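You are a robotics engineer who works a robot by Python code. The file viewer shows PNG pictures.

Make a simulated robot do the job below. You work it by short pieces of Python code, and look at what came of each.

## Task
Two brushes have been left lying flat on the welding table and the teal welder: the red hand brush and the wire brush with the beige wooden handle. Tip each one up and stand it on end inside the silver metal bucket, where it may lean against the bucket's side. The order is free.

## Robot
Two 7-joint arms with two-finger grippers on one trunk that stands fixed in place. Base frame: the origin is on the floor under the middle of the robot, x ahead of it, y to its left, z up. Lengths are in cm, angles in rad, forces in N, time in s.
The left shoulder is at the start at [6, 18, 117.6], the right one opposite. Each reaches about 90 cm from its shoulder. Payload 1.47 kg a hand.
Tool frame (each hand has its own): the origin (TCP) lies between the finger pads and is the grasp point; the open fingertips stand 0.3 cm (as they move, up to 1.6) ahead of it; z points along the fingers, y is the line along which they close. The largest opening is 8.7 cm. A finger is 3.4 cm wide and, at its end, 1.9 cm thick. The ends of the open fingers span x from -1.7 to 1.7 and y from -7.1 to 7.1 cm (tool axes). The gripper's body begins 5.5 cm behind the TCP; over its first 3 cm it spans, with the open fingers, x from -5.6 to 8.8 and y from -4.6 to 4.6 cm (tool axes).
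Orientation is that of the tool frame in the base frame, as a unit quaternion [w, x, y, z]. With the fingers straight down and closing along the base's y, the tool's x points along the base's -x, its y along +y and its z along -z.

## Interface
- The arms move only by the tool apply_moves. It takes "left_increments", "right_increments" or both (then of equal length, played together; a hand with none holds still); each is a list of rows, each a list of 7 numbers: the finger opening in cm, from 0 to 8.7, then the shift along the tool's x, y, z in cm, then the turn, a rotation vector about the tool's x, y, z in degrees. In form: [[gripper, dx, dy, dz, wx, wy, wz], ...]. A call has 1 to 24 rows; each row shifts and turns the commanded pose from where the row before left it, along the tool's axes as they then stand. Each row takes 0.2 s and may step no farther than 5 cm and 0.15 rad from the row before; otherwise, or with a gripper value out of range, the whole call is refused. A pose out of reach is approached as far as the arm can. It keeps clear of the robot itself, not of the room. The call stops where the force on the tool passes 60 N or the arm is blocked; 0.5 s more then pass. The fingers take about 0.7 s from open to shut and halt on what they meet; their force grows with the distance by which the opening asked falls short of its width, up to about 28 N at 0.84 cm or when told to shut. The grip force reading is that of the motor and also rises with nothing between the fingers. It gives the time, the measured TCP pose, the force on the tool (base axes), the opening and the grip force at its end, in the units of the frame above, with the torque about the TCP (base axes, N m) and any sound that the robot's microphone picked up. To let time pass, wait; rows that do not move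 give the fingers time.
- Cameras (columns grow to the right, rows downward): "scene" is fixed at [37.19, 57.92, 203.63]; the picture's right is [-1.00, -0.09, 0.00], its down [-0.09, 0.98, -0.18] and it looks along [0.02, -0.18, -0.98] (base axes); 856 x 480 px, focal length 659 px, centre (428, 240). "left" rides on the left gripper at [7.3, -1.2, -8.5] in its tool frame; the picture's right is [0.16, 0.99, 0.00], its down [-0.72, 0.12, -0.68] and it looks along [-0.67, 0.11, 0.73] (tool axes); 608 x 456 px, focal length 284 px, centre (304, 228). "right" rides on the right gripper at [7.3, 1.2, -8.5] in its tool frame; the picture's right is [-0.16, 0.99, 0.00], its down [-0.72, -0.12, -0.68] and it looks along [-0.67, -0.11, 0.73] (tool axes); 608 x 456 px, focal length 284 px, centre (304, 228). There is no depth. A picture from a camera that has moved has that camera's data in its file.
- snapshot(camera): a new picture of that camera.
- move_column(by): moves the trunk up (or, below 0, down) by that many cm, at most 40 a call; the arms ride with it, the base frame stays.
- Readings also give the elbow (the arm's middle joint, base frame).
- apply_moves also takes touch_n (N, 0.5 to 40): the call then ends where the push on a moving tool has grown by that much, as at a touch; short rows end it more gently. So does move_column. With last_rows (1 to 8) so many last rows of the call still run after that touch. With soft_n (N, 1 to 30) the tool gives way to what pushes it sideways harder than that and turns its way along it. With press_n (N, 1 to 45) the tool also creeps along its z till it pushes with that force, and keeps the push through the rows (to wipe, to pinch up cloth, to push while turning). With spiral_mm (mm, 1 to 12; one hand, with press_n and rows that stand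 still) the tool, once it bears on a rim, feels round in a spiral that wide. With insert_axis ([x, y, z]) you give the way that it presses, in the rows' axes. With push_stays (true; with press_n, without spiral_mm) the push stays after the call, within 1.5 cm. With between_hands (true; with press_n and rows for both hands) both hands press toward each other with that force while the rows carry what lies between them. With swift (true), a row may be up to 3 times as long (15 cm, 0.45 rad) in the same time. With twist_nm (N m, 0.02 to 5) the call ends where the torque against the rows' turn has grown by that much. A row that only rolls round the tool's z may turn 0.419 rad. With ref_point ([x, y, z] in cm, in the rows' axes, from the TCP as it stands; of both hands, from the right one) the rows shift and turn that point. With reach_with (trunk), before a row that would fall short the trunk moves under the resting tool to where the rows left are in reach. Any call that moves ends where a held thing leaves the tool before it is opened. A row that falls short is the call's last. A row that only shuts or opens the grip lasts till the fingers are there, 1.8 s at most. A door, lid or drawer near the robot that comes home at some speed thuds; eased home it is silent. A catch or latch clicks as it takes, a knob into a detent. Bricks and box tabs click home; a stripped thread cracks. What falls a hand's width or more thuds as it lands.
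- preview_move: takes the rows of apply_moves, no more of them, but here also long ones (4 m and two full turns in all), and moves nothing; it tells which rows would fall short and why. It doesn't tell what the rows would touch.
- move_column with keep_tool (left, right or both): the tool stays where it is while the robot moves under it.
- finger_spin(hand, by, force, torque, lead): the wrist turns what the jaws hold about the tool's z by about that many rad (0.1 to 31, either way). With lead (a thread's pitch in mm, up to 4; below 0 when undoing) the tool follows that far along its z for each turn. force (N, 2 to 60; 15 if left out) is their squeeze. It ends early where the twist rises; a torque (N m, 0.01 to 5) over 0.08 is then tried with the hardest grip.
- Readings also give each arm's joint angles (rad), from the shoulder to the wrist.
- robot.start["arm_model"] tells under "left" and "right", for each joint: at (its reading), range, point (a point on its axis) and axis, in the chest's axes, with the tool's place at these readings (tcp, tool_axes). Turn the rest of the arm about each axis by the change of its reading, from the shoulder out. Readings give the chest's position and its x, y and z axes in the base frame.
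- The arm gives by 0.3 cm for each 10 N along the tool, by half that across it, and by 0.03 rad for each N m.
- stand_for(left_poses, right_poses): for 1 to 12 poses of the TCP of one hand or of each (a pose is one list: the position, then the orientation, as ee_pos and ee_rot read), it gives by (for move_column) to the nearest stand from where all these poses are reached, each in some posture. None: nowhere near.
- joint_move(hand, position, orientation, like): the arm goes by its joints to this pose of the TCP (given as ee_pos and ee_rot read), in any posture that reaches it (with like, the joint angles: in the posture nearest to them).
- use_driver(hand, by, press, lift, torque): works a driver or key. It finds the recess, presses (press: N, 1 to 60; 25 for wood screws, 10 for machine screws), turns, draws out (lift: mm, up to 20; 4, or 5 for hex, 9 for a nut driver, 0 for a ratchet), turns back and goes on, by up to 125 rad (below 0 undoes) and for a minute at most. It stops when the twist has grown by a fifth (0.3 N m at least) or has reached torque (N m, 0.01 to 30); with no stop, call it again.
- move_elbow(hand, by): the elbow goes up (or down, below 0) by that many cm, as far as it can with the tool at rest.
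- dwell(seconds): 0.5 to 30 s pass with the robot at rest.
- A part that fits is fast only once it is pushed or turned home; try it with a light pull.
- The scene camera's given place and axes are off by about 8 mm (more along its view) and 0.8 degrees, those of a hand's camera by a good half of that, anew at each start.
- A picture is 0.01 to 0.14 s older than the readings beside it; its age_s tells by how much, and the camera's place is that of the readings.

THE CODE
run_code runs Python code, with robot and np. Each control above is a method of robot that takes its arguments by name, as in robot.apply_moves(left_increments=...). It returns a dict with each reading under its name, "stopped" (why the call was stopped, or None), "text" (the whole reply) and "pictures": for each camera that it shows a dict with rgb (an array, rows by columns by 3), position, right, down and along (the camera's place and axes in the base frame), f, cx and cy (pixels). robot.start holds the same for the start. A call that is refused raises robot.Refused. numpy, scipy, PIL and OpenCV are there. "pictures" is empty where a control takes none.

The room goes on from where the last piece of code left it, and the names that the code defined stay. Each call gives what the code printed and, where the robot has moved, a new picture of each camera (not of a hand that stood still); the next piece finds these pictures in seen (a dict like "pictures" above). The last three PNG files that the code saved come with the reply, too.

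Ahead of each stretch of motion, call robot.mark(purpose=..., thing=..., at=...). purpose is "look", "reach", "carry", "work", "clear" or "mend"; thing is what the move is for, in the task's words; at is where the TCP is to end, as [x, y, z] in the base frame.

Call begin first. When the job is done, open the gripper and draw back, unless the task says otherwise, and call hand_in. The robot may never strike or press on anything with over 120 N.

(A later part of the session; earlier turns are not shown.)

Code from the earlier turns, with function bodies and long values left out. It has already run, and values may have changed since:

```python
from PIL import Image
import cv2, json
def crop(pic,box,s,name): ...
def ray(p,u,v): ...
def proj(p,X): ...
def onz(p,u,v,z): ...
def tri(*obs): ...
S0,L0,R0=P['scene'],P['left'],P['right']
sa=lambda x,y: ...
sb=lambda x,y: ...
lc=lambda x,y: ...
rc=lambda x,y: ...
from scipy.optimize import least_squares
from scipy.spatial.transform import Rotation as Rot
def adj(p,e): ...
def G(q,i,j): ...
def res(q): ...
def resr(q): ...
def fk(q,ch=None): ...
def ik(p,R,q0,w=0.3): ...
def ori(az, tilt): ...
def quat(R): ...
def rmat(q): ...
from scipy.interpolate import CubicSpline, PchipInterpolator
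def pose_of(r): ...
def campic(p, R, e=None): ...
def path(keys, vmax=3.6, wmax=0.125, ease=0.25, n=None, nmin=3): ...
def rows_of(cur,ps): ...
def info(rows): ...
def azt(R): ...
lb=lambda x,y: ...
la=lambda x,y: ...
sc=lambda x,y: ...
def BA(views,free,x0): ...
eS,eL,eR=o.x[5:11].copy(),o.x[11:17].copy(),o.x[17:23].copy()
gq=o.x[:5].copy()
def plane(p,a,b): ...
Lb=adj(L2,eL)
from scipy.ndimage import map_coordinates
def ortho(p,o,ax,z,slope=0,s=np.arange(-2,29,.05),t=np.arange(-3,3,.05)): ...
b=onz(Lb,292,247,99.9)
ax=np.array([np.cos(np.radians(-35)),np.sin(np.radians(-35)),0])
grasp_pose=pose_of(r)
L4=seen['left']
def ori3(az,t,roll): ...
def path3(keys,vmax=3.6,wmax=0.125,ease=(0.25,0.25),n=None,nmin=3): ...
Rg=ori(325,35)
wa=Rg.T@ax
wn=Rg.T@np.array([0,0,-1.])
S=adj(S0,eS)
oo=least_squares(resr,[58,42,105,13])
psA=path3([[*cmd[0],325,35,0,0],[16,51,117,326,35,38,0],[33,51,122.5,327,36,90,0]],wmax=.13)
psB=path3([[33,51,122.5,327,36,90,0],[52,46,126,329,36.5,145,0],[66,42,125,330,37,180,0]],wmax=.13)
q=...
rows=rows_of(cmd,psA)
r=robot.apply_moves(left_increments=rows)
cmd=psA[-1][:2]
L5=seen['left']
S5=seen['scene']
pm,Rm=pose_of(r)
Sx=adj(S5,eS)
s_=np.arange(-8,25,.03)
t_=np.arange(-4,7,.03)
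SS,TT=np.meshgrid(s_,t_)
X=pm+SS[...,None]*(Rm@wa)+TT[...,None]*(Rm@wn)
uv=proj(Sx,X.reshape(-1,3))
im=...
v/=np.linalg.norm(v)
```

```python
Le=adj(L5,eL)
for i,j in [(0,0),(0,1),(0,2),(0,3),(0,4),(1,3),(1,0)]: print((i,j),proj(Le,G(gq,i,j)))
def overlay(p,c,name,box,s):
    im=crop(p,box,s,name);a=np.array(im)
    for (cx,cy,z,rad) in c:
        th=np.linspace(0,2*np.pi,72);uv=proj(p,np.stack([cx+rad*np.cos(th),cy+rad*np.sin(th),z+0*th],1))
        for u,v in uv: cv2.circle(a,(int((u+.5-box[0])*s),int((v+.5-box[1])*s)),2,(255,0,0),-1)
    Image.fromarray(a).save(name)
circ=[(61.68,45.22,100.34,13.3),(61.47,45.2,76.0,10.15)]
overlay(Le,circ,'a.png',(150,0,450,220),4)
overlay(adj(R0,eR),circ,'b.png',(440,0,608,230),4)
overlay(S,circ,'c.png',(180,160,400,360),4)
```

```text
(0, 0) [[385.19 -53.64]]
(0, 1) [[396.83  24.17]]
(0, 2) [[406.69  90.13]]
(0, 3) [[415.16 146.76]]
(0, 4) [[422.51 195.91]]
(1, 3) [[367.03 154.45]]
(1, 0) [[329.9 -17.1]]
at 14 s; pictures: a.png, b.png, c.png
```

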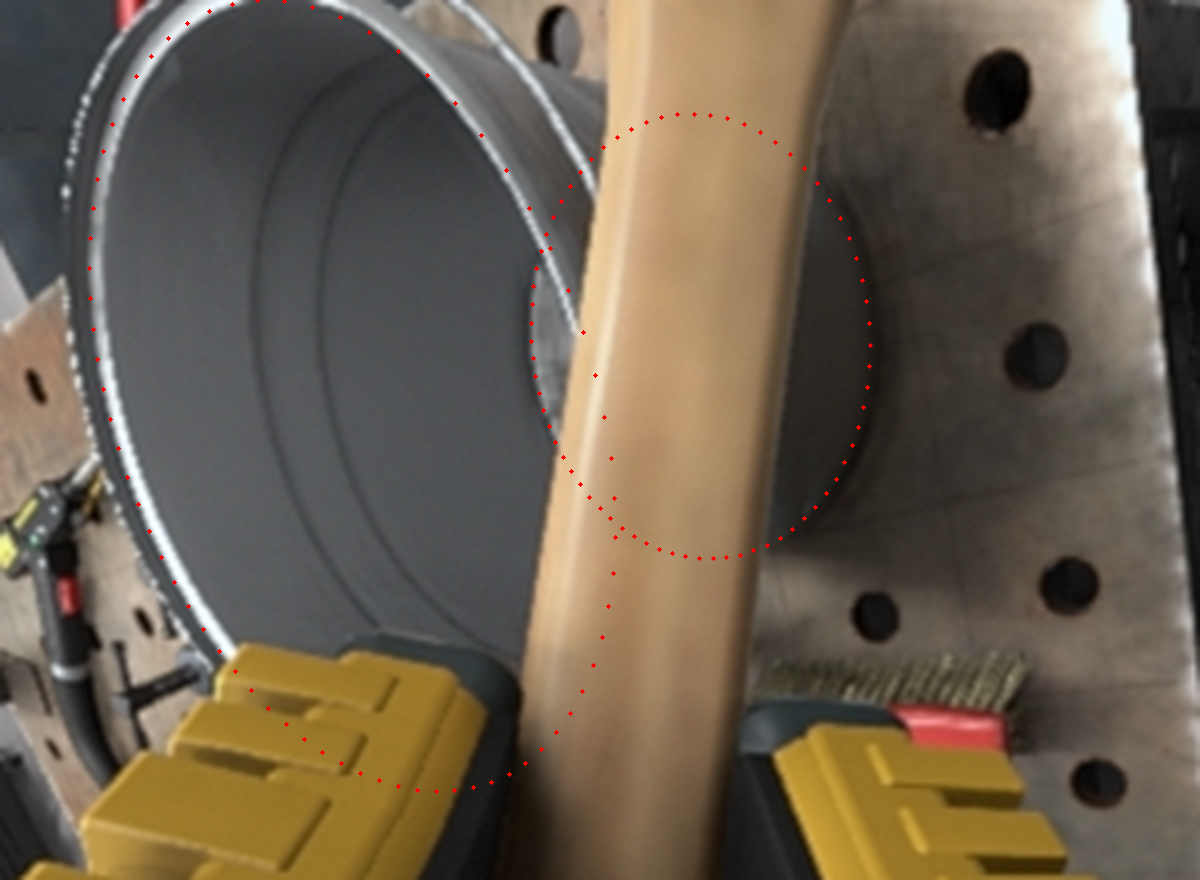

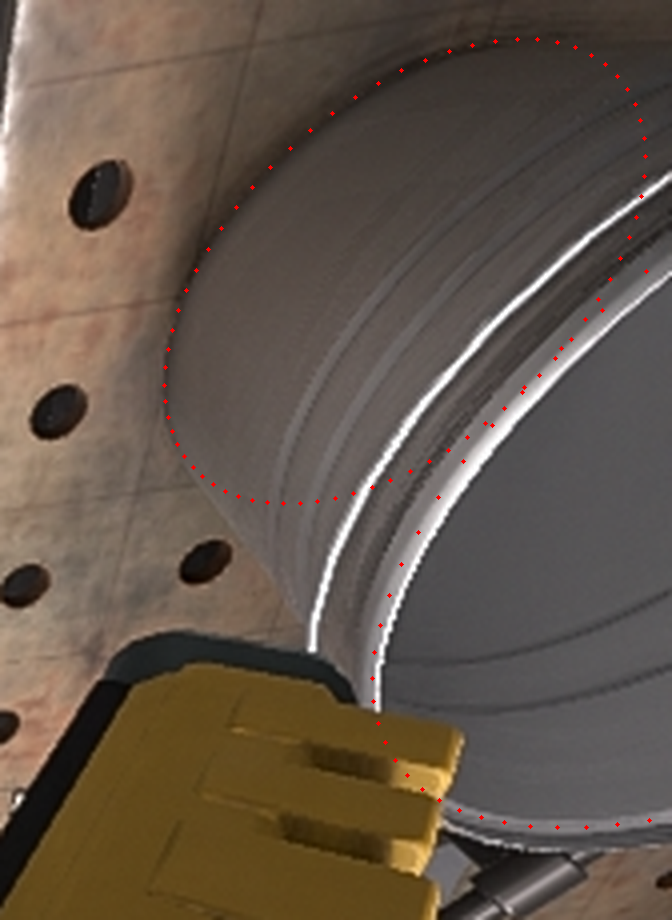

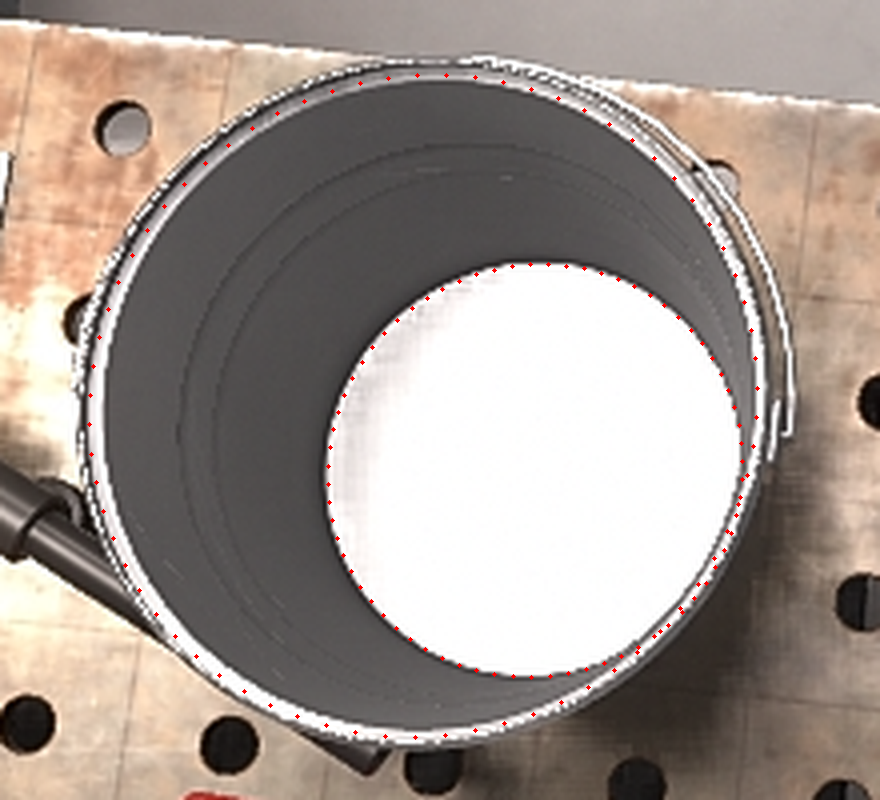

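```python
BC=np.array([61.55,45.2,0]);uw=np.array([np.cos(np.radians(-30)),np.sin(np.radians(-30)),0])
pw=BC+uw*8.7;pw[2]=101.5
psB=path3([[33,51,122.5,327,36,90,0],[51,47,126,329,38,138,0],[64,43.5,122.5,330,41,170,0],[68.2,41.4,112,330,43,180,0],[*pw,330,43,180,0]],wmax=.13,vmax=3.4,ease=(.2,.25))
q=np.array(r['left_joint angles']);ok=True
for p,R,_ in psB:
    q,e=ik(p,R,q);tip=p+R@wa*22;br=p+R@(wa*20.5+wn*3.2);print(p,'tip',tip,round(np.hypot(*(tip-BC)[:2]),1),br[2].round(1),q,round(e,2))
rows=rows_of(cmd,psB);info(rows)
print(robot.preview_move(left_increments=rows)['text'])
```

```text
[ 34.2   50.77 123.07] tip [ 29.96  32.09 112.25] 34.2 110.9 [ 0.69 -0.07 -0.3   1.85  0.47  1.12 -0.3 ] 0.0
[ 35.85  50.44 123.75] tip [ 30.81  32.47 112.09] 33.3 110.9 [ 0.72 -0.06 -0.23  1.83  0.47  1.12 -0.33] 0.0
[ 37.99  49.99 124.46] tip [ 32.01  33.06 111.75] 31.9 110.8 [ 0.73 -0.04 -0.17  1.8   0.46  1.11 -0.37] 0.0
[ 40.61  49.43 125.11] tip [ 33.68  33.9  111.15] 30.1 110.4 [ 0.72 -0.01 -0.11  1.75  0.45  1.09 -0.43] 0.0
[ 43.51  48.78 125.59] tip [ 35.77  34.95 110.32] 27.7 109.8 [ 0.7   0.02 -0.06  1.71  0.44  1.07 -0.49] 0.0
[ 46.43  48.1  125.86] tip [ 38.15  36.12 109.37] 25.1 109.1 [ 0.68  0.07 -0.03  1.66  0.43  1.04 -0.56] 0.0
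[ 49.39  47.39 125.99] tip [ 40.83  37.38 108.36] 22.1 108.3 [ 0.65  0.12  0.    1.6   0.41  1.02 -0.63] 0.0
[ 52.39  46.66 125.95] tip [ 43.82  38.72 107.31] 18.9 107.4 [ 0.62  0.17  0.02  1.54  0.39  1.   -0.71] 0.0
[ 55.45  45.92 125.55] tip [ 47.18  40.08 106.02] 15.3 106.3 [ 0.59  0.23  0.04  1.48  0.37  0.97 -0.79] 0.0
[ 58.55  45.14 124.85] tip [ 50.86  41.41 104.58] 11.3 105.0 [ 0.56  0.3   0.06  1.42  0.36  0.95 -0.88] 0.0
[ 61.64  44.29 123.79] tip [ 54.81  42.62 102.95] 7.2 103.5 [ 0.53  0.38  0.07  1.36  0.35  0.92 -0.97] 0.0
[ 64.42  43.33 122.12] tip [ 58.6   43.44 100.9 ] 3.4 101.6 [ 0.51  0.45  0.08  1.31  0.34  0.88 -1.08] 0.0
[ 66.13  42.53 119.31] tip [61.16 43.74 97.91] 1.5 98.6 [ 0.51  0.5   0.09  1.31  0.36  0.82 -1.18] 0.0
[ 67.27  41.93 116.17] tip [62.93 43.84 94.68] 1.9 95.5 [ 0.51  0.56  0.1   1.32  0.39  0.76 -1.27] 0.0
[ 68.06  41.49 112.89] tip [64.07 43.75 91.37] 2.9 92.2 [ 0.53  0.61  0.11  1.33  0.42  0.7  -1.35] 0.0
[ 68.5   41.22 109.76] tip [64.54 43.5  88.24] 3.4 89.0 [ 0.53  0.66  0.11  1.34  0.46  0.65 -1.41] 0.0
[ 68.8   41.03 107.04] tip [64.84 43.32 85.53] 3.8 86.3 [ 0.54  0.7   0.11  1.35  0.49  0.61 -1.45] 0.0
[ 68.98  40.92 104.76] tip [65.02 43.2  83.24] 4.0 84.0 [ 0.55  0.74  0.11  1.35  0.52  0.58 -1.5 ] 0.0
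[ 69.06  40.86 102.91] tip [65.1  43.15 81.39] 4.1 82.2 [ 0.56  0.77  0.11  1.34  0.54  0.56 -1.54] 0.0
[ 69.08  40.85 101.5 ] tip [65.12 43.14 79.98] 4.1 80.8 [ 0.56  0.79  0.1   1.34  0.56  0.55 -1.57] 0.0
20 rows, max step 3.4 0.13
every row is in reach
at 14 s; pictures: scene
```

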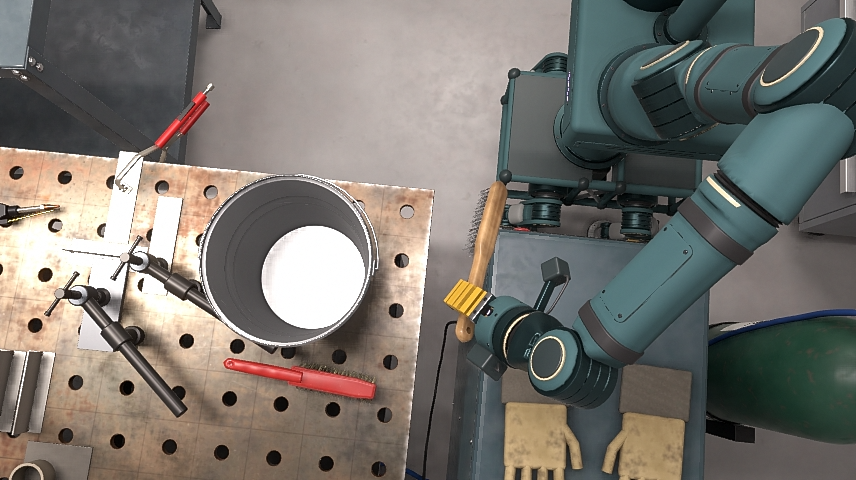

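```python
robot.mark(purpose='carry',thing='wire brush with the beige wooden handle',at=[float(pw[0]),float(pw[1]),97.5])
r=robot.apply_moves(left_increments=rows);print(r['text'][:330],r['stopped'])
cmd=psB[-1][:2]
```

```text
clock: 18.8
left_ee_pos: [69.4, 41.02, 101.7]
left_ee_rot: [0.355, 0.24, 0.898, -0.096]
left_wrist_force: [-0.3, -0.1, -1.5]
left_ft_torque: [0.03, 0.0, -0.04]
left_gripper_width: 1.25
left_grip_force: 30.0
left_joint angles: [0.574, 0.801, 0.122, 1.323, 0.536, 0.555, -1.543]
left_elbow: [30.37, 39.74, 133.61]
right_ee_pos: [46. None
at 19 s; pictures: scene, left
```

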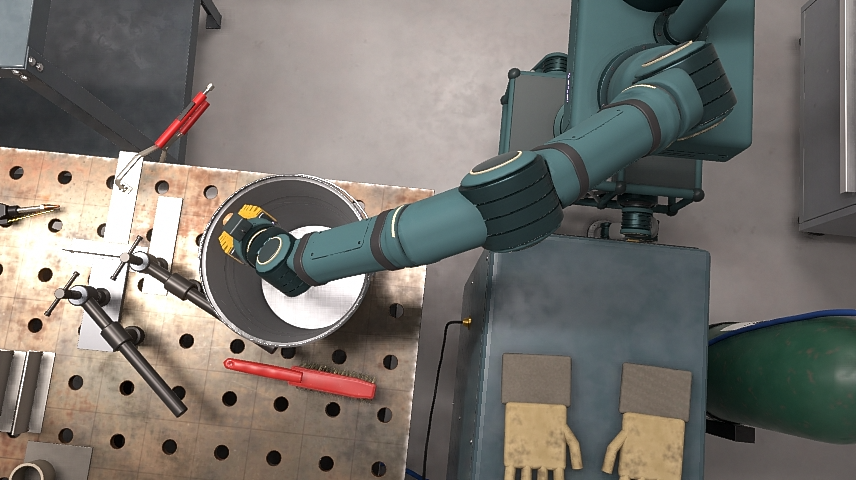

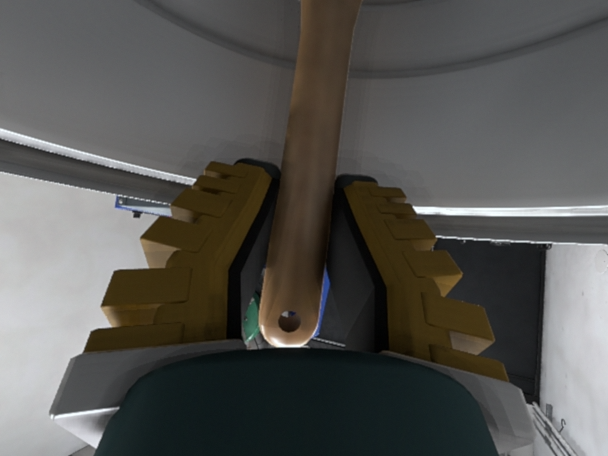

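```python
ps=[(cmd[0]+np.array([0,0,-d]),cmd[1],0) for d in (1,2,2.8,3.4,3.8,4.1,4.4,4.7,5.0,5.3,5.6,5.9)]
rows=rows_of(cmd,ps)
r=robot.apply_moves(left_increments=rows,touch_n=2.5);print(r['text'][:520],r['stopped'])
```

```text
clock: 21.2
left_ee_pos: [69.19, 40.83, 97.63]
left_ee_rot: [0.355, 0.24, 0.898, -0.096]
left_wrist_force: [0.3, 0.8, -0.4]
left_ft_torque: [-0.02, -0.04, -0.01]
left_gripper_width: 1.25
left_grip_force: 30.1
left_joint angles: [0.616, 0.867, 0.161, 1.321, 0.546, 0.501, -1.604]
left_elbow: [30.82, 41.12, 131.09]
right_ee_pos: [46.46, 1.43, 128.89]
right_ee_rot: [0.0, 0.0, 1.0, -0.001]
right_wrist_force: [0.0, 0.5, -0.4]
right_ft_torque: [-0.01, 0.04, 0.01]
right_gripper_width: 8.68
right_grip_force: 0.0
right_joint stopped in row 7 (left hand): the force on the tool changed by as much as was asked; the commanded pose now lies on the row's line, as far along as the tool got
at 21 s; pictures: scene, left
```

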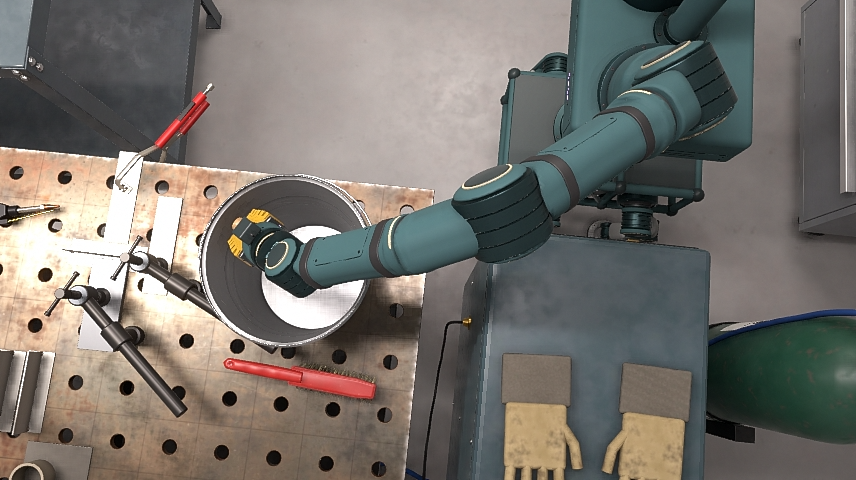

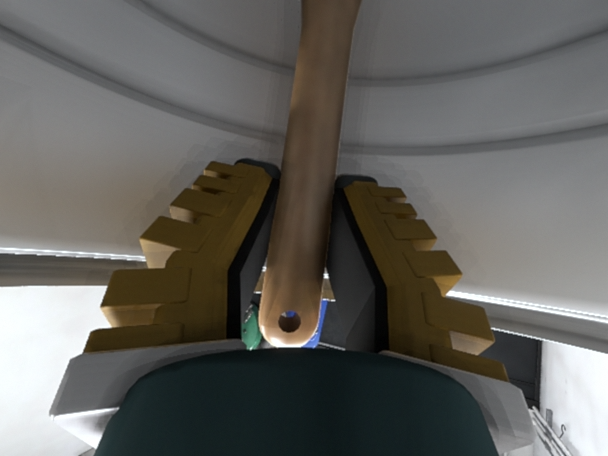

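```python
robot.mark(purpose='clear',thing='wire brush with the beige wooden handle',at=[69.2,40.8,97.6])
r=robot.apply_moves(left_increments=[[g_,0,0,0,0,0,0] for g_ in (1.2,1.9,2.6,3.2,3.2,3.2)]);print(r['text'],r['stopped'])
```

```text
clock: 23.2
left_ee_pos: [69.14, 40.84, 97.65]
left_ee_rot: [0.355, 0.241, 0.898, -0.095]
left_wrist_force: [-0.6, 0.8, -0.1]
left_mean force: [0.09, -0.04, 0.18]
left_ft_torque: [0.0, 0.0, -0.01]
left_gripper_width: 3.36
left_grip_force: 4.8
left_joint angles: [0.618, 0.866, 0.162, 1.325, 0.546, 0.499, -1.606]
left_elbow: [31.0, 41.14, 131.29]
right_ee_pos: [46.47, 1.45, 128.89]
right_ee_rot: [0.0, 0.0, 1.0, -0.001]
right_wrist_force: [0.4, 0.7, 0.3]
right_mean force: [-0.06, 0.03, -0.17]
right_ft_torque: [0.0, 0.01, 0.01]
right_gripper_width: 8.68
right_grip_force: 0.0
right_joint angles: [-0.55, 0.393, 0.091, 1.597, -0.319, 1.377, 0.735]
right_elbow: [20.8, -20.2, 151.09]
left joints allow a turn about the tool's z of: [2.443, -4.887]
trunk travel left (down, up): [-17.5, 5.5]
chest position: [3.04, -0.02, 117.54]
chest axes: [[1.0, 0.0, 0.0], [0.0, 1.0, 0.0], [0.0, 0.0, 1.0]] None
at 23 s; pictures: scene, left
```

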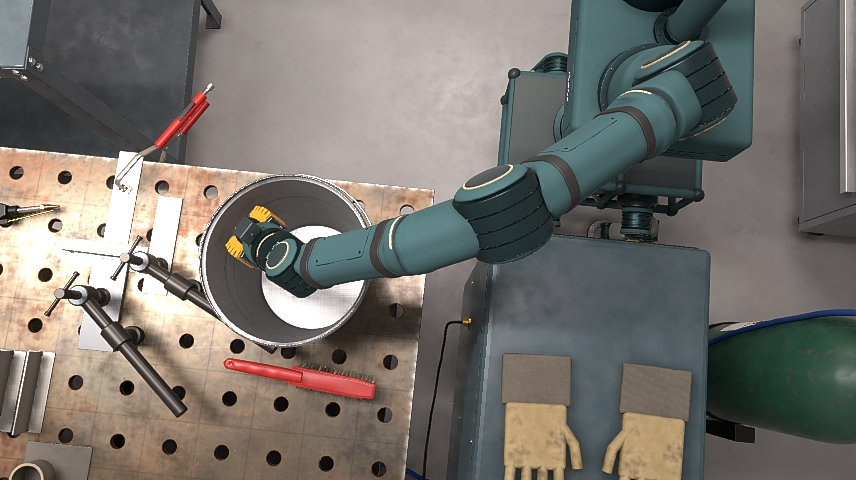

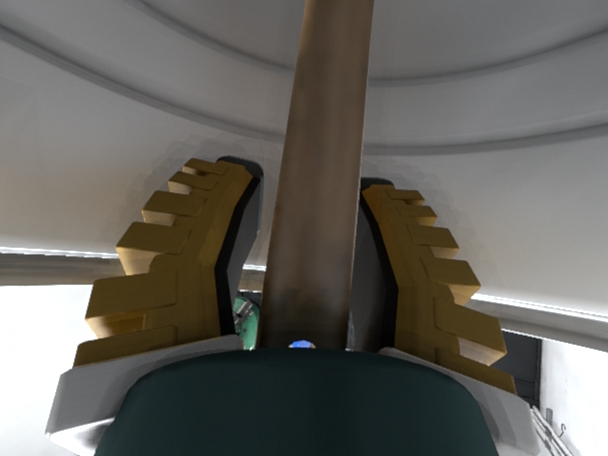

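```python
L8=seen['left'];S8=seen['scene'];p8,R8=pose_of(r)
a=np.clip((L8['rgb'].astype(float)/255)**0.6*255,0,255).astype(np.uint8)
crop(a,(220,0,420,380),3,'a.png')
a2=np.clip((L5['rgb'].astype(float)/255)**0.8*255,0,255).astype(np.uint8)
crop(L4,(220,0,420,380),3,'b.png')
crop(S8,(190,170,390,350),5,'c.png')
def edges(pic,v,u0=235,u1=390,thr=None):
    row=pic['rgb'][max(v-1,0):v+2,u0:u1].astype(float).mean(0);x=(row[:,0]-row[:,2])/(row.sum(1)+10)
    return x
for v in (5,40,80,120,150): 
    x=edges(L8,v);i=np.where(x>0.035)[0];x4=edges(L4,v);j=np.where(x4>0.035)[0];print(v,i.min()+235,i.max()+235,j.min()+235,j.max()+235)
```

```text
5 304 373 301 361
40 299 370 299 353
80 268 366 294 347
120 287 364 288 342
150 272 361 283 339
at 23 s; pictures: a.png, b.png, c.png
```

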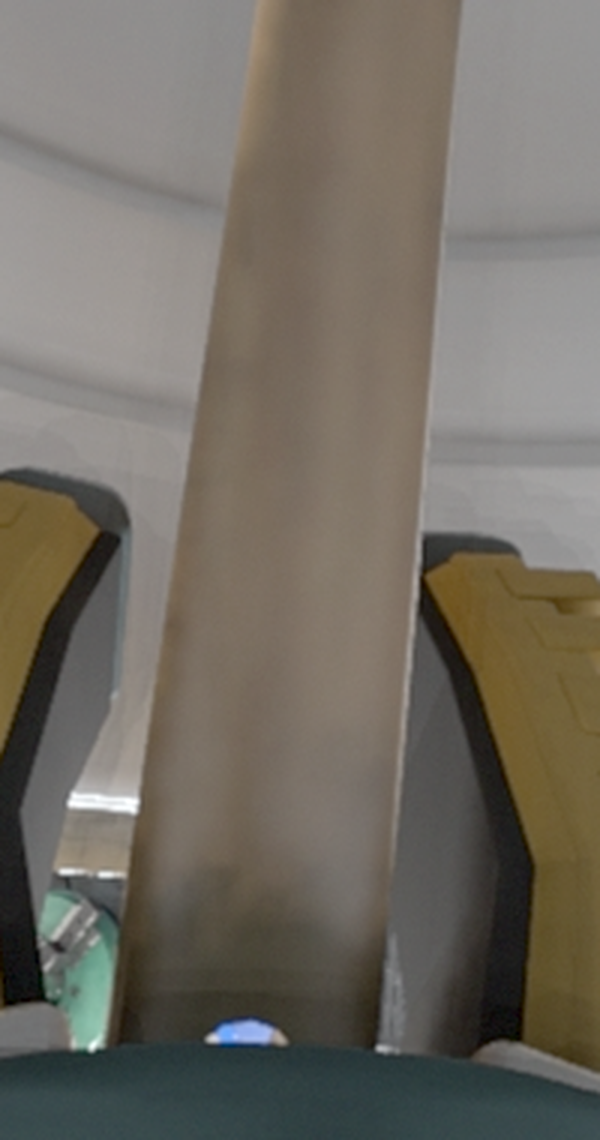

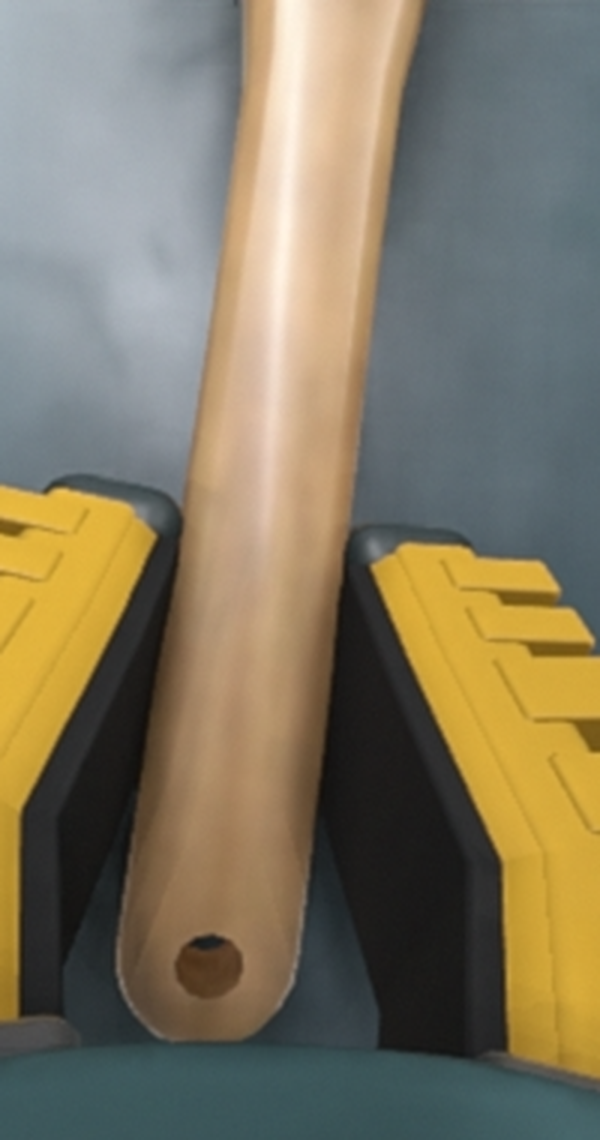

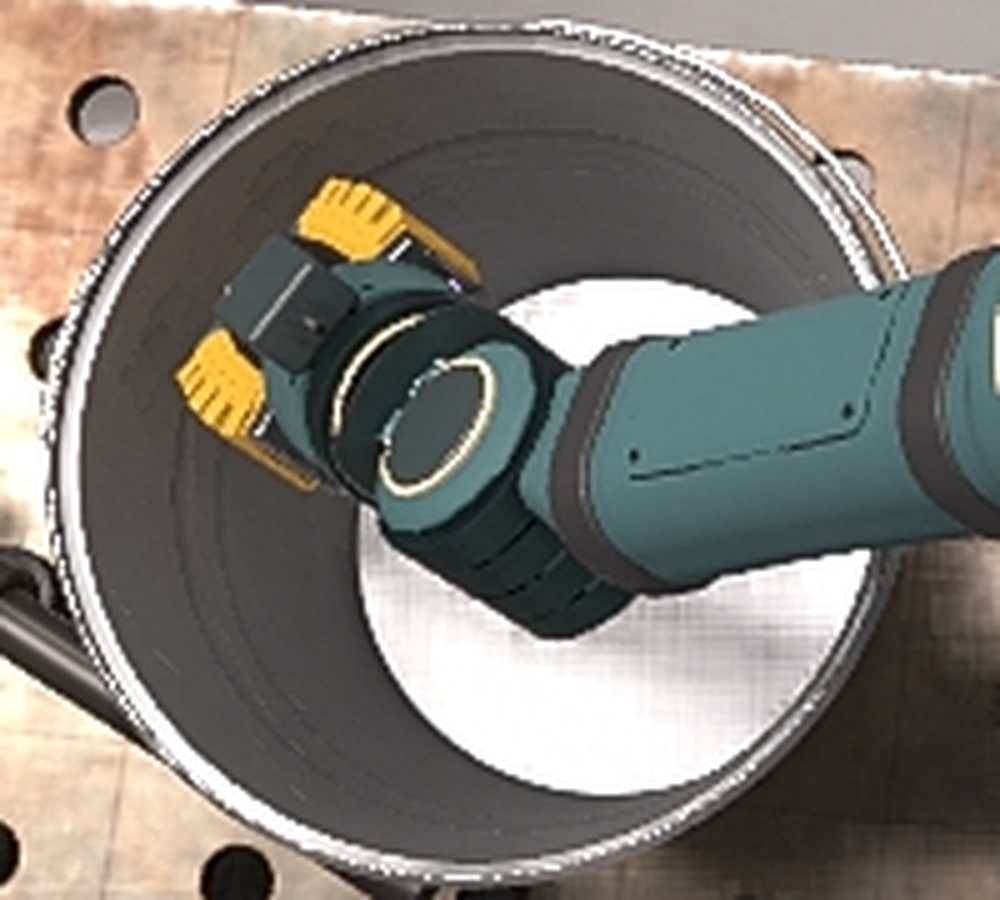

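```python
cc=lambda x,y:(220+x/3-.5,y/3-.5)
def handle_pts(pic,pT,RT,lines,wfun):
    p=adj(pic,eL);out=[]
    for (xl,xr,y),w in zip(lines,wfun):
        ul,v=cc(xl,y);ur,_=cc(xr,y);d=w*p['f']/(ur-ul)
        X=p['position']+d*(p['along']+p['right']*((ul+ur)/2-304)/p['f']+p['down']*(v-228)/p['f'])
        out.append((X,RT.T@(X-pT)))
    return out
# width profile from the pre-grasp picture at z 101.45
im,s,t=ortho(Lb,b,ax,101.45,t=np.arange(-1.6,2.2,.01));m=(im[...,0]-im[...,2])>15;W=m.sum(0)*.01
print([(s0,round(W[np.argmin(abs(s-s0))],2)) for s0 in (0.5,1,1.5,2,3,4,5,6,7,8,9,10,11,12)])
p4,R4=grasp_pose
before=[(118,303,930),(145,326,750),(178,347,550),(208,368,350),(232,391,170)]
after=[(110,380,1030),(133,398,850),(168,418,620),(195,433,410),(226,447,210),(256,462,10)]
for X,T in handle_pts(L4,p4,R4,before,[2.43,2.39,2.26,2.12,2.02]): print('before',T,'s',(T@wa+5.3).round(2),'n',(T@wn).round(2))
for X,T in handle_pts(L8,p8,R8,after,[2.43,2.42,2.33,2.24,2.13,2.04]): print('after',X,T,'s',(T@wa+5.3).round(2),'n',(T@wn).round(2),'r',((X-BC)@uw).round(2))
```

```text
[(0.5, np.float64(1.43)), (1, np.float64(2.22)), (1.5, np.float64(1.93)), (2, np.float64(2.48)), (3, np.float64(2.43)), (4, np.float64(2.38)), (5, np.float64(2.32)), (6, np.float64(2.26)), (7, np.float64(2.2)), (8, np.float64(2.14)), (9, np.float64(2.05)), (10, np.float64(2.0)), (11, np.float64(1.97)), (12, np.float64(1.98))]
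before [-2.65  0.32 -2.08] s 1.93 n -0.18
before [-0.93  0.36 -0.44] s 4.29 n 0.18
before [0.96 0.41 1.48] s 6.93 n 0.66
before [2.99 0.41 3.19] s 9.58 n 0.9
before [4.87 0.38 4.28] s 11.75 n 0.71
after [ 66.73  42.59 101.16] [-0.24  0.31 -4.58] s 2.48 n -3.62 r 5.79
after [66.72 42.61 99.54] [ 0.88  0.32 -3.42] s 4.06 n -3.3 r 5.77
after [66.72 42.64 97.41] [ 2.35  0.34 -1.87] s 6.15 n -2.88 r 5.76
after [66.64 42.65 95.42] [ 3.77  0.32 -0.47] s 8.12 n -2.55 r 5.68
after [66.67 42.65 93.4 ] [5.13 0.33 1.02] s 10.08 n -2.11 r 5.71
after [66.72 42.64 91.27] [6.54 0.35 2.61] s 12.16 n -1.62 r 5.76
at 23 s; pictures: none, as the robot has not moved
```

```python
Rw=ori(150,-43);cmd=(np.array([69.08,40.85,97.55]),Rw)
print(Rot.from_matrix(Rw.T@R8).magnitude())
p2=cmd[0]-uw*4.0+np.array([0,0,0.4])
ps=[(cmd[0]+(p2-cmd[0])*f,Rw,gr) for f,gr in ((.08,3.3),(.2,3.6),(.36,3.9),(.56,4.0),(.76,4.0),(.92,4.0),(1,4.0))]
robot.mark(purpose='mend',thing='wire brush with the beige wooden handle',at=[float(x) for x in p2])
r=robot.apply_moves(left_increments=rows_of(cmd,ps));print(r['text'][:300],r['stopped'])
cmd=(p2,Rw)
```

```text
0.0024390501173211557
clock: 25.7
left_ee_pos: [65.62, 42.82, 98.1]
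left_ee_rot: [0.355, 0.239, 0.899, -0.093]
left_wrist_force: [0.3, -0.3, 0.3]
left_ft_torque: [0.0, 0.02, -0.03]
left_gripper_width: 4.1
left_grip_force: 4.3
left_joint angles: [0.71, 0.798, 0.211, 1.431, 0.56, 0.485, -1.681]
left_elbow: [28.26, 42.77, 1 None
at 26 s; pictures: scene, left
```

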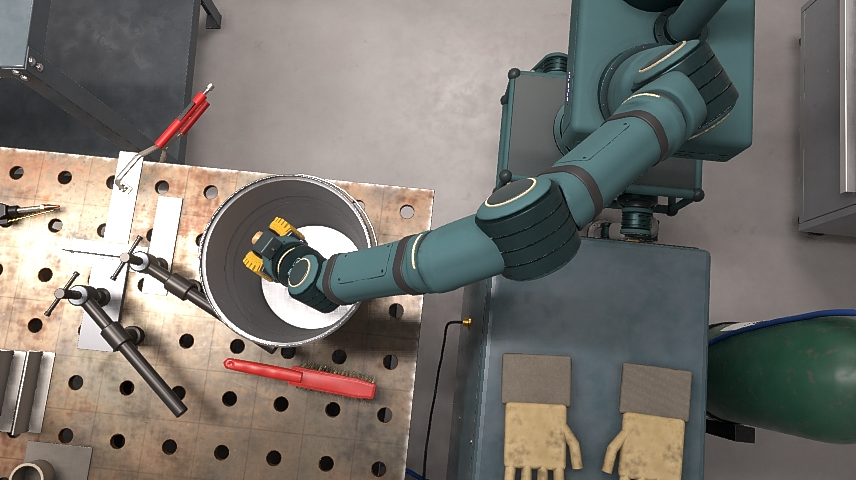

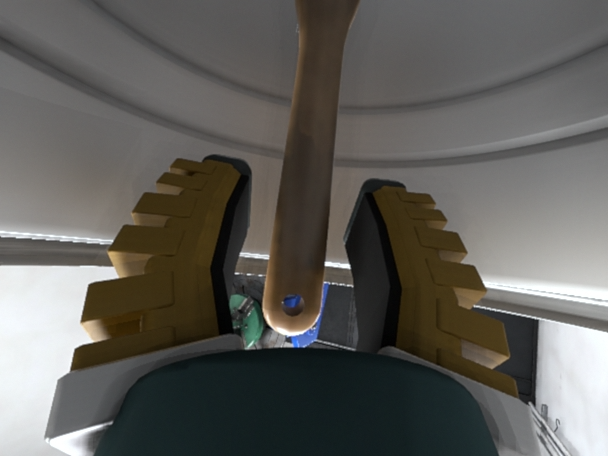

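```python
L9=seen['left'];p9,R9=pose_of(r)
a=np.clip((L9['rgb'].astype(float)/255)**0.6*255,0,255).astype(np.uint8)
crop(a,(220,0,420,380),3,'a.png')
def fit_handle(pic,pT,RT,vs):
    p=adj(pic,eL);out=[]
    for v in vs:
        row=pic['rgb'][v-1:v+2,250:375].astype(float).mean(0);x=(row[:,0]-row[:,2])/(row.sum(1)+10)
        c=int(np.interp(v,[0,330],[326,291]))-250;l=c;rr_=c
        while x[l]>0.035 and l>0:l-=1
        while x[rr_]>0.035 and rr_<len(x)-1:rr_+=1
        out.append((v,l+250.5,rr_+249.5))
    return out
print(fit_handle(L9,p9,R9,[40,70,100,140,200,240,270]))
print(fit_handle(L4,p4,R4,[40,70,100,140,200,240,270]))
print('hole',tri((adj(L8,eL),302.5,339.5),(adj(L9,eL),293,294)))
```

```text
[(40, 297.5, 345.5), (70, 294.5, 341.5), (100, 288.5, 339.5), (140, 257.5, 351.5), (200, 250.5, 356.5), (240, 250.5, 342.5), (270, 250.5, 348.5)]
[(40, 298.5, 353.5), (70, 294.5, 349.5), (100, 290.5, 345.5), (140, 284.5, 340.5), (200, 273.5, 335.5), (240, 261.5, 331.5), (270, 263.5, 326.5)]
hole (array([ 66.19,  42.78, 100.91]), [0.06, 0.06])
at 26 s; pictures: a.png
```

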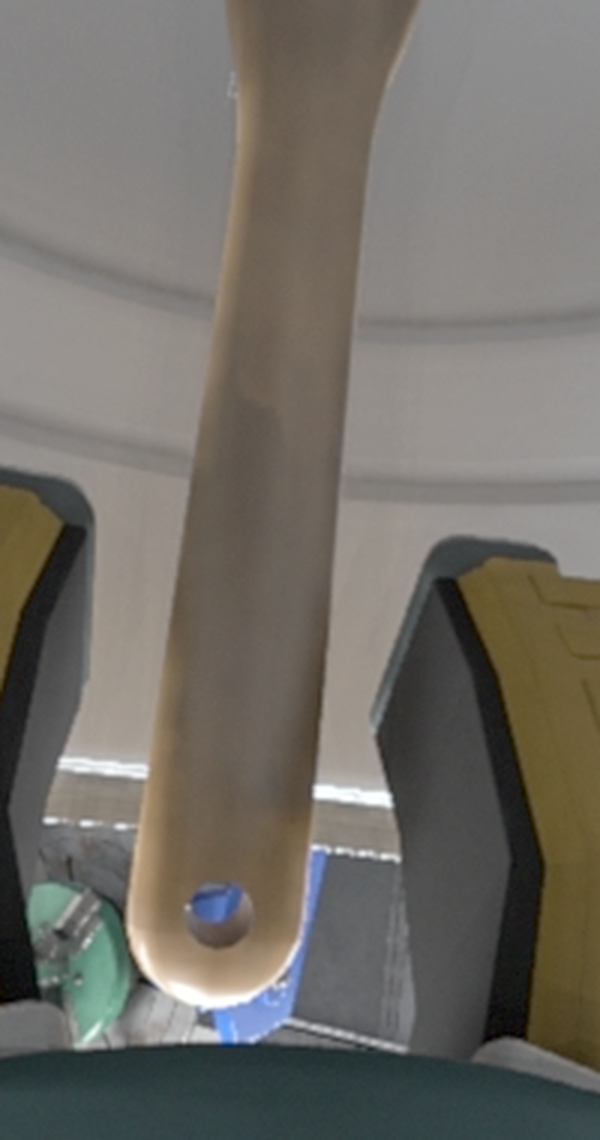

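```python
now=[(132,306,880),(153,320,720),(177,335,560),(198,345,420),(225,358,260),(238,372,140)]
for X,T in handle_pts(L9,p9,R9,now,[2.43,2.39,2.28,2.16,2.03,1.98]): print(X,T,'r',((X-BC)@uw).round(2),'lat',((X-BC)@np.array([-uw[1],uw[0],0])).round(2))
print('tcp r',(p9-BC)@uw,(p9-BC)@np.array([-uw[1],uw[0],0]))
```

```text
[ 66.69  42.46 100.98] [-2.78  0.22 -1.34] r 5.83 lat 0.19
[66.8  42.4  98.73] [-1.33  0.23  0.38] r 5.95 lat 0.2
[66.74 42.46 96.4 ] [0.32 0.24 2.02] r 5.86 lat 0.22
[66.8  42.44 94.29] [1.72 0.24 3.61] r 5.92 lat 0.23
[67.07 42.36 91.65] [3.32 0.3  5.73] r 6.2 lat 0.3
[66.58 42.58 90.11] [4.76 0.25 6.49] r 5.67 lat 0.25
tcp r 4.714723393402673 -0.02614046100696309
at 26 s; pictures: none, as the robot has not moved
```

```python
def overlay2(p,c,name,box,s):
    im=crop(p,box,s,name);a=np.array(im)
    for (cx,cy,z,rad) in c:
        th=np.linspace(0,2*np.pi,200);X=np.stack([cx+rad*np.cos(th),cy+rad*np.sin(th),z+0*th],1)
        X=X[(X-p['position'])@p['along']>2]
        for u,v in proj(p,X): cv2.circle(a,(int((u+.5-box[0])*s),int((v+.5-box[1])*s)),2,(255,0,0),-1)
    Image.fromarray(a).save(name)
overlay2(adj(L8,eL),[(61.55,45.2,100.3,13.1)],'a.png',(0,200,608,360),2)
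overlay2(adj(L9,eL),[(61.55,45.2,100.3,13.1)],'b.png',(0,200,608,360),2)
p3=cmd[0]+uw*0.3
ps=[(cmd[0]+(p3-cmd[0])*f,Rw,gr) for f,gr in ((.5,3.2),(1,2.4),(1,1.6),(1,0),(1,0))]
robot.mark(purpose='mend',thing='wire brush with the beige wooden handle',at=[float(x) for x in p3])
r=robot.apply_moves(left_increments=rows_of(cmd,ps));print(r['text'][:300],r['stopped'])
cmd=(p3,Rw)
```

```text
clock: 27.9
left_ee_pos: [65.8, 42.76, 98.21]
left_ee_rot: [0.355, 0.239, 0.899, -0.093]
left_wrist_force: [-0.2, 0.5, 4.2]
left_mean force: [-0.25, 0.34, 3.12]
left_ft_torque: [-0.02, -0.02, -0.02]
left_gripper_width: 1.25
left_grip_force: 30.2
left_joint angles: [0.703, 0.801, 0.208, 1.424, 0.559, None
at 28 s; pictures: scene, left, a.png, b.png
```

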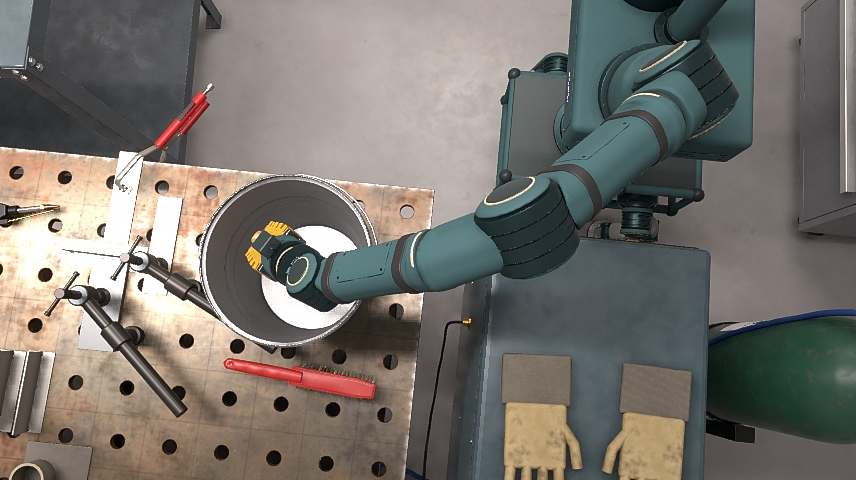

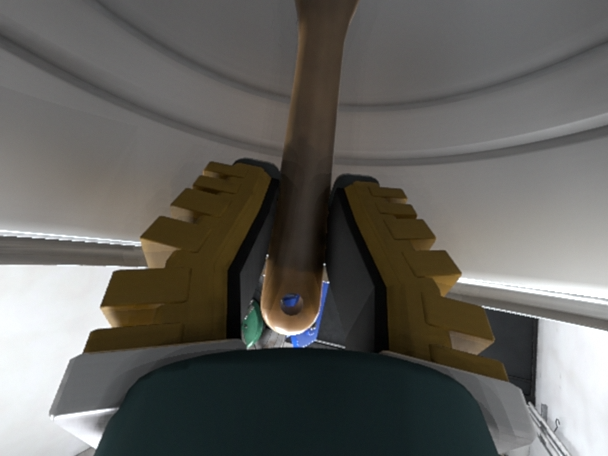

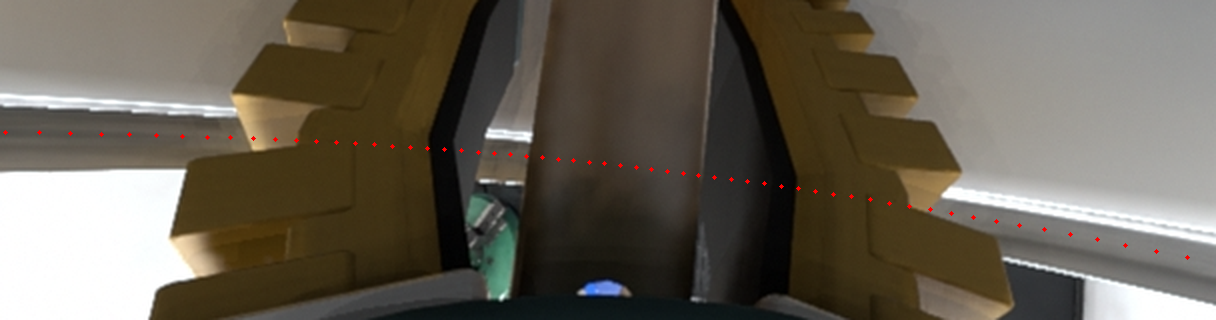

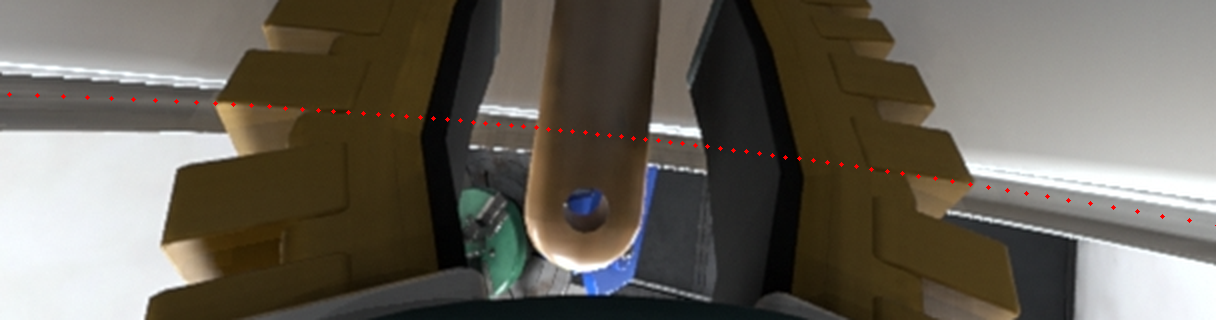

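```python
pe=BC+uw*9.2;pe[2]=99.1
pa=cmd[0]+uw*0.3;pa[2]=99.0
ps=path([[*cmd[0],150,-43,0],[*pa,150,-41.5,0],[*((pa+pe)/2+[0,0,.3]),150,-33,0],[*pe,150,-24,0]],vmax=0.9,wmax=.06,ease=.3)
for p,R,_ in ps:
    w2=np.array([np.sin(np.radians(41)),0,np.cos(np.radians(41))]);n2=np.array([-w2[2],0,w2[0]])
    print(p,(p+R@(21.9*w2+4*n2)),(p+R@(21.9*w2))[2].round(2))
robot.mark(purpose='mend',thing='wire brush with the beige wooden handle',at=[float(pe[0]),float(pe[1]),98.1])
rows=rows_of(cmd,ps);info(rows)
r=robot.apply_moves(left_increments=rows);print(r['text'][:200],r['stopped'])
cmd=ps[-1][:2]
if r['stopped'] is None:
    ps=[(cmd[0]+np.array([0,0,-d]),cmd[1],0) for d in (.3,.55,.8,1.0,1.2,1.4,1.6,1.8,2.0)]
    r=robot.apply_moves(left_increments=rows_of(cmd,ps),touch_n=2.5);print(r['text'][:200],r['stopped'])
```

```text
[65.92 42.67 98.37] [69.95 40.35 76.6 ] 76.48
[66.12 42.56 98.99] [69.78 40.45 77.13] 77.09
[66.78 42.18 99.24] [69.32 40.71 77.17] 77.36
[67.46 41.79 99.33] [68.88 40.97 77.13] 77.56
[68.11 41.41 99.34] [68.4  41.24 77.09] 77.74
[68.75 41.04 99.29] [67.91 41.53 77.05] 77.93
[69.22 40.77 99.19] [67.53 41.75 77.01] 78.07
[69.52 40.6  99.1 ] [67.29 41.89 76.99] 78.16
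8 rows, max step 0.8 0.059
clock: 30.0
left_ee_pos: [69.56, 40.61, 99.37]
left_ee_rot: [0.202, 0.252, 0.945, -0.057]
left_wrist_force: [0.6, 0.2, 0.8]
left_ft_torque: [-0.03, 0.01, -0.03]
left_gripper_width: 0.01
left_grip_forc None
clock: 30.7
left_ee_pos: [69.61, 40.48, 99.33]
left_ee_rot: [0.202, 0.252, 0.945, -0.057]
left_wrist_force: [0.6, -0.3, 0.3]
left_ft_torque: [0.0, 0.0, 0.0]
left_gripper_width: 0.01
left_grip_force: 1 stopped in row 1 (left hand): the held thing left the tool; the commanded pose is now the measured one
at 31 s; pictures: scene, left
```

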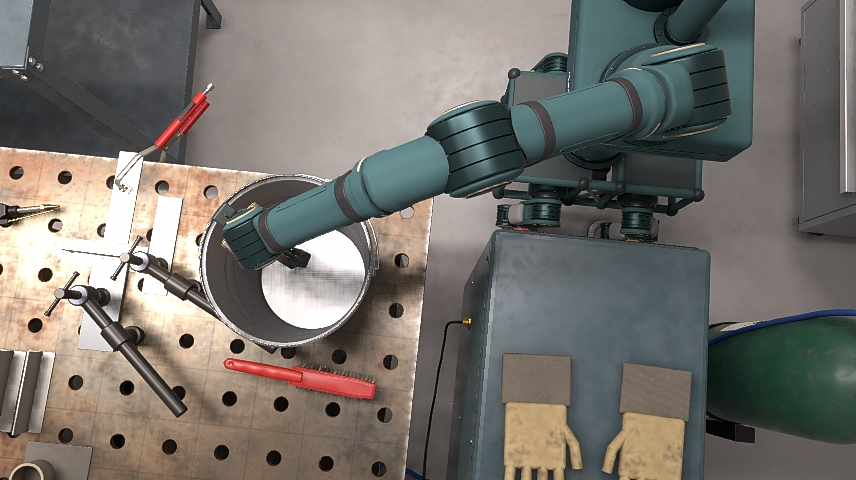

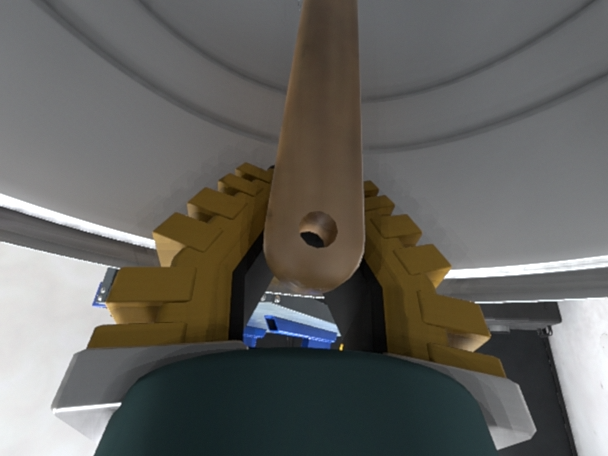

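```python
print(r['text'])
L10=seen['left'];S10=seen['scene'];p10,R10=pose_of(r)
a=np.clip((L10['rgb'].astype(float)/255)**0.6*255,0,255).astype(np.uint8)
crop(a,(220,0,420,380),3,'a.png');crop(S10,(190,170,390,350),5,'c.png')
print(fit_handle(L10,p10,R10,[5,40,70,100,140]))
```

```text
clock: 30.7
left_ee_pos: [69.61, 40.48, 99.33]
left_ee_rot: [0.202, 0.252, 0.945, -0.057]
left_wrist_force: [0.6, -0.3, 0.3]
left_ft_torque: [0.0, 0.0, 0.0]
left_gripper_width: 0.01
left_grip_force: 17.3
left_joint angles: [0.311, 0.888, -0.202, 1.159, 0.284, 0.738, -1.169]
left_elbow: [34.91, 34.46, 133.03]
right_ee_pos: [46.47, 1.44, 128.89]
right_ee_rot: [0.0, 0.0, 1.0, -0.001]
right_wrist_force: [0.0, 0.3, -0.1]
right_ft_torque: [-0.01, -0.05, -0.02]
right_gripper_width: 8.68
right_grip_force: 0.0
right_joint angles: [-0.55, 0.393, 0.091, 1.597, -0.319, 1.377, 0.735]
right_elbow: [20.8, -20.2, 151.09]
left joints allow a turn about the tool's z of: [2.443, -4.538]
trunk travel left (down, up): [-17.5, 5.5]
chest position: [3.04, -0.03, 117.54]
chest axes: [[1.0, 0.0, 0.0], [0.0, 1.0, 0.0001], [0.0, -0.0001, 1.0]]
stopped in row 1 (left hand): the held thing left the tool; the commanded pose is now the measured one
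[(5, 301.5, 356.5), (40, 295.5, 357.5), (70, 289.5, 359.5), (100, 282.5, 360.5), (140, 276.5, 361.5)]
at 31 s; pictures: a.png, c.png
```

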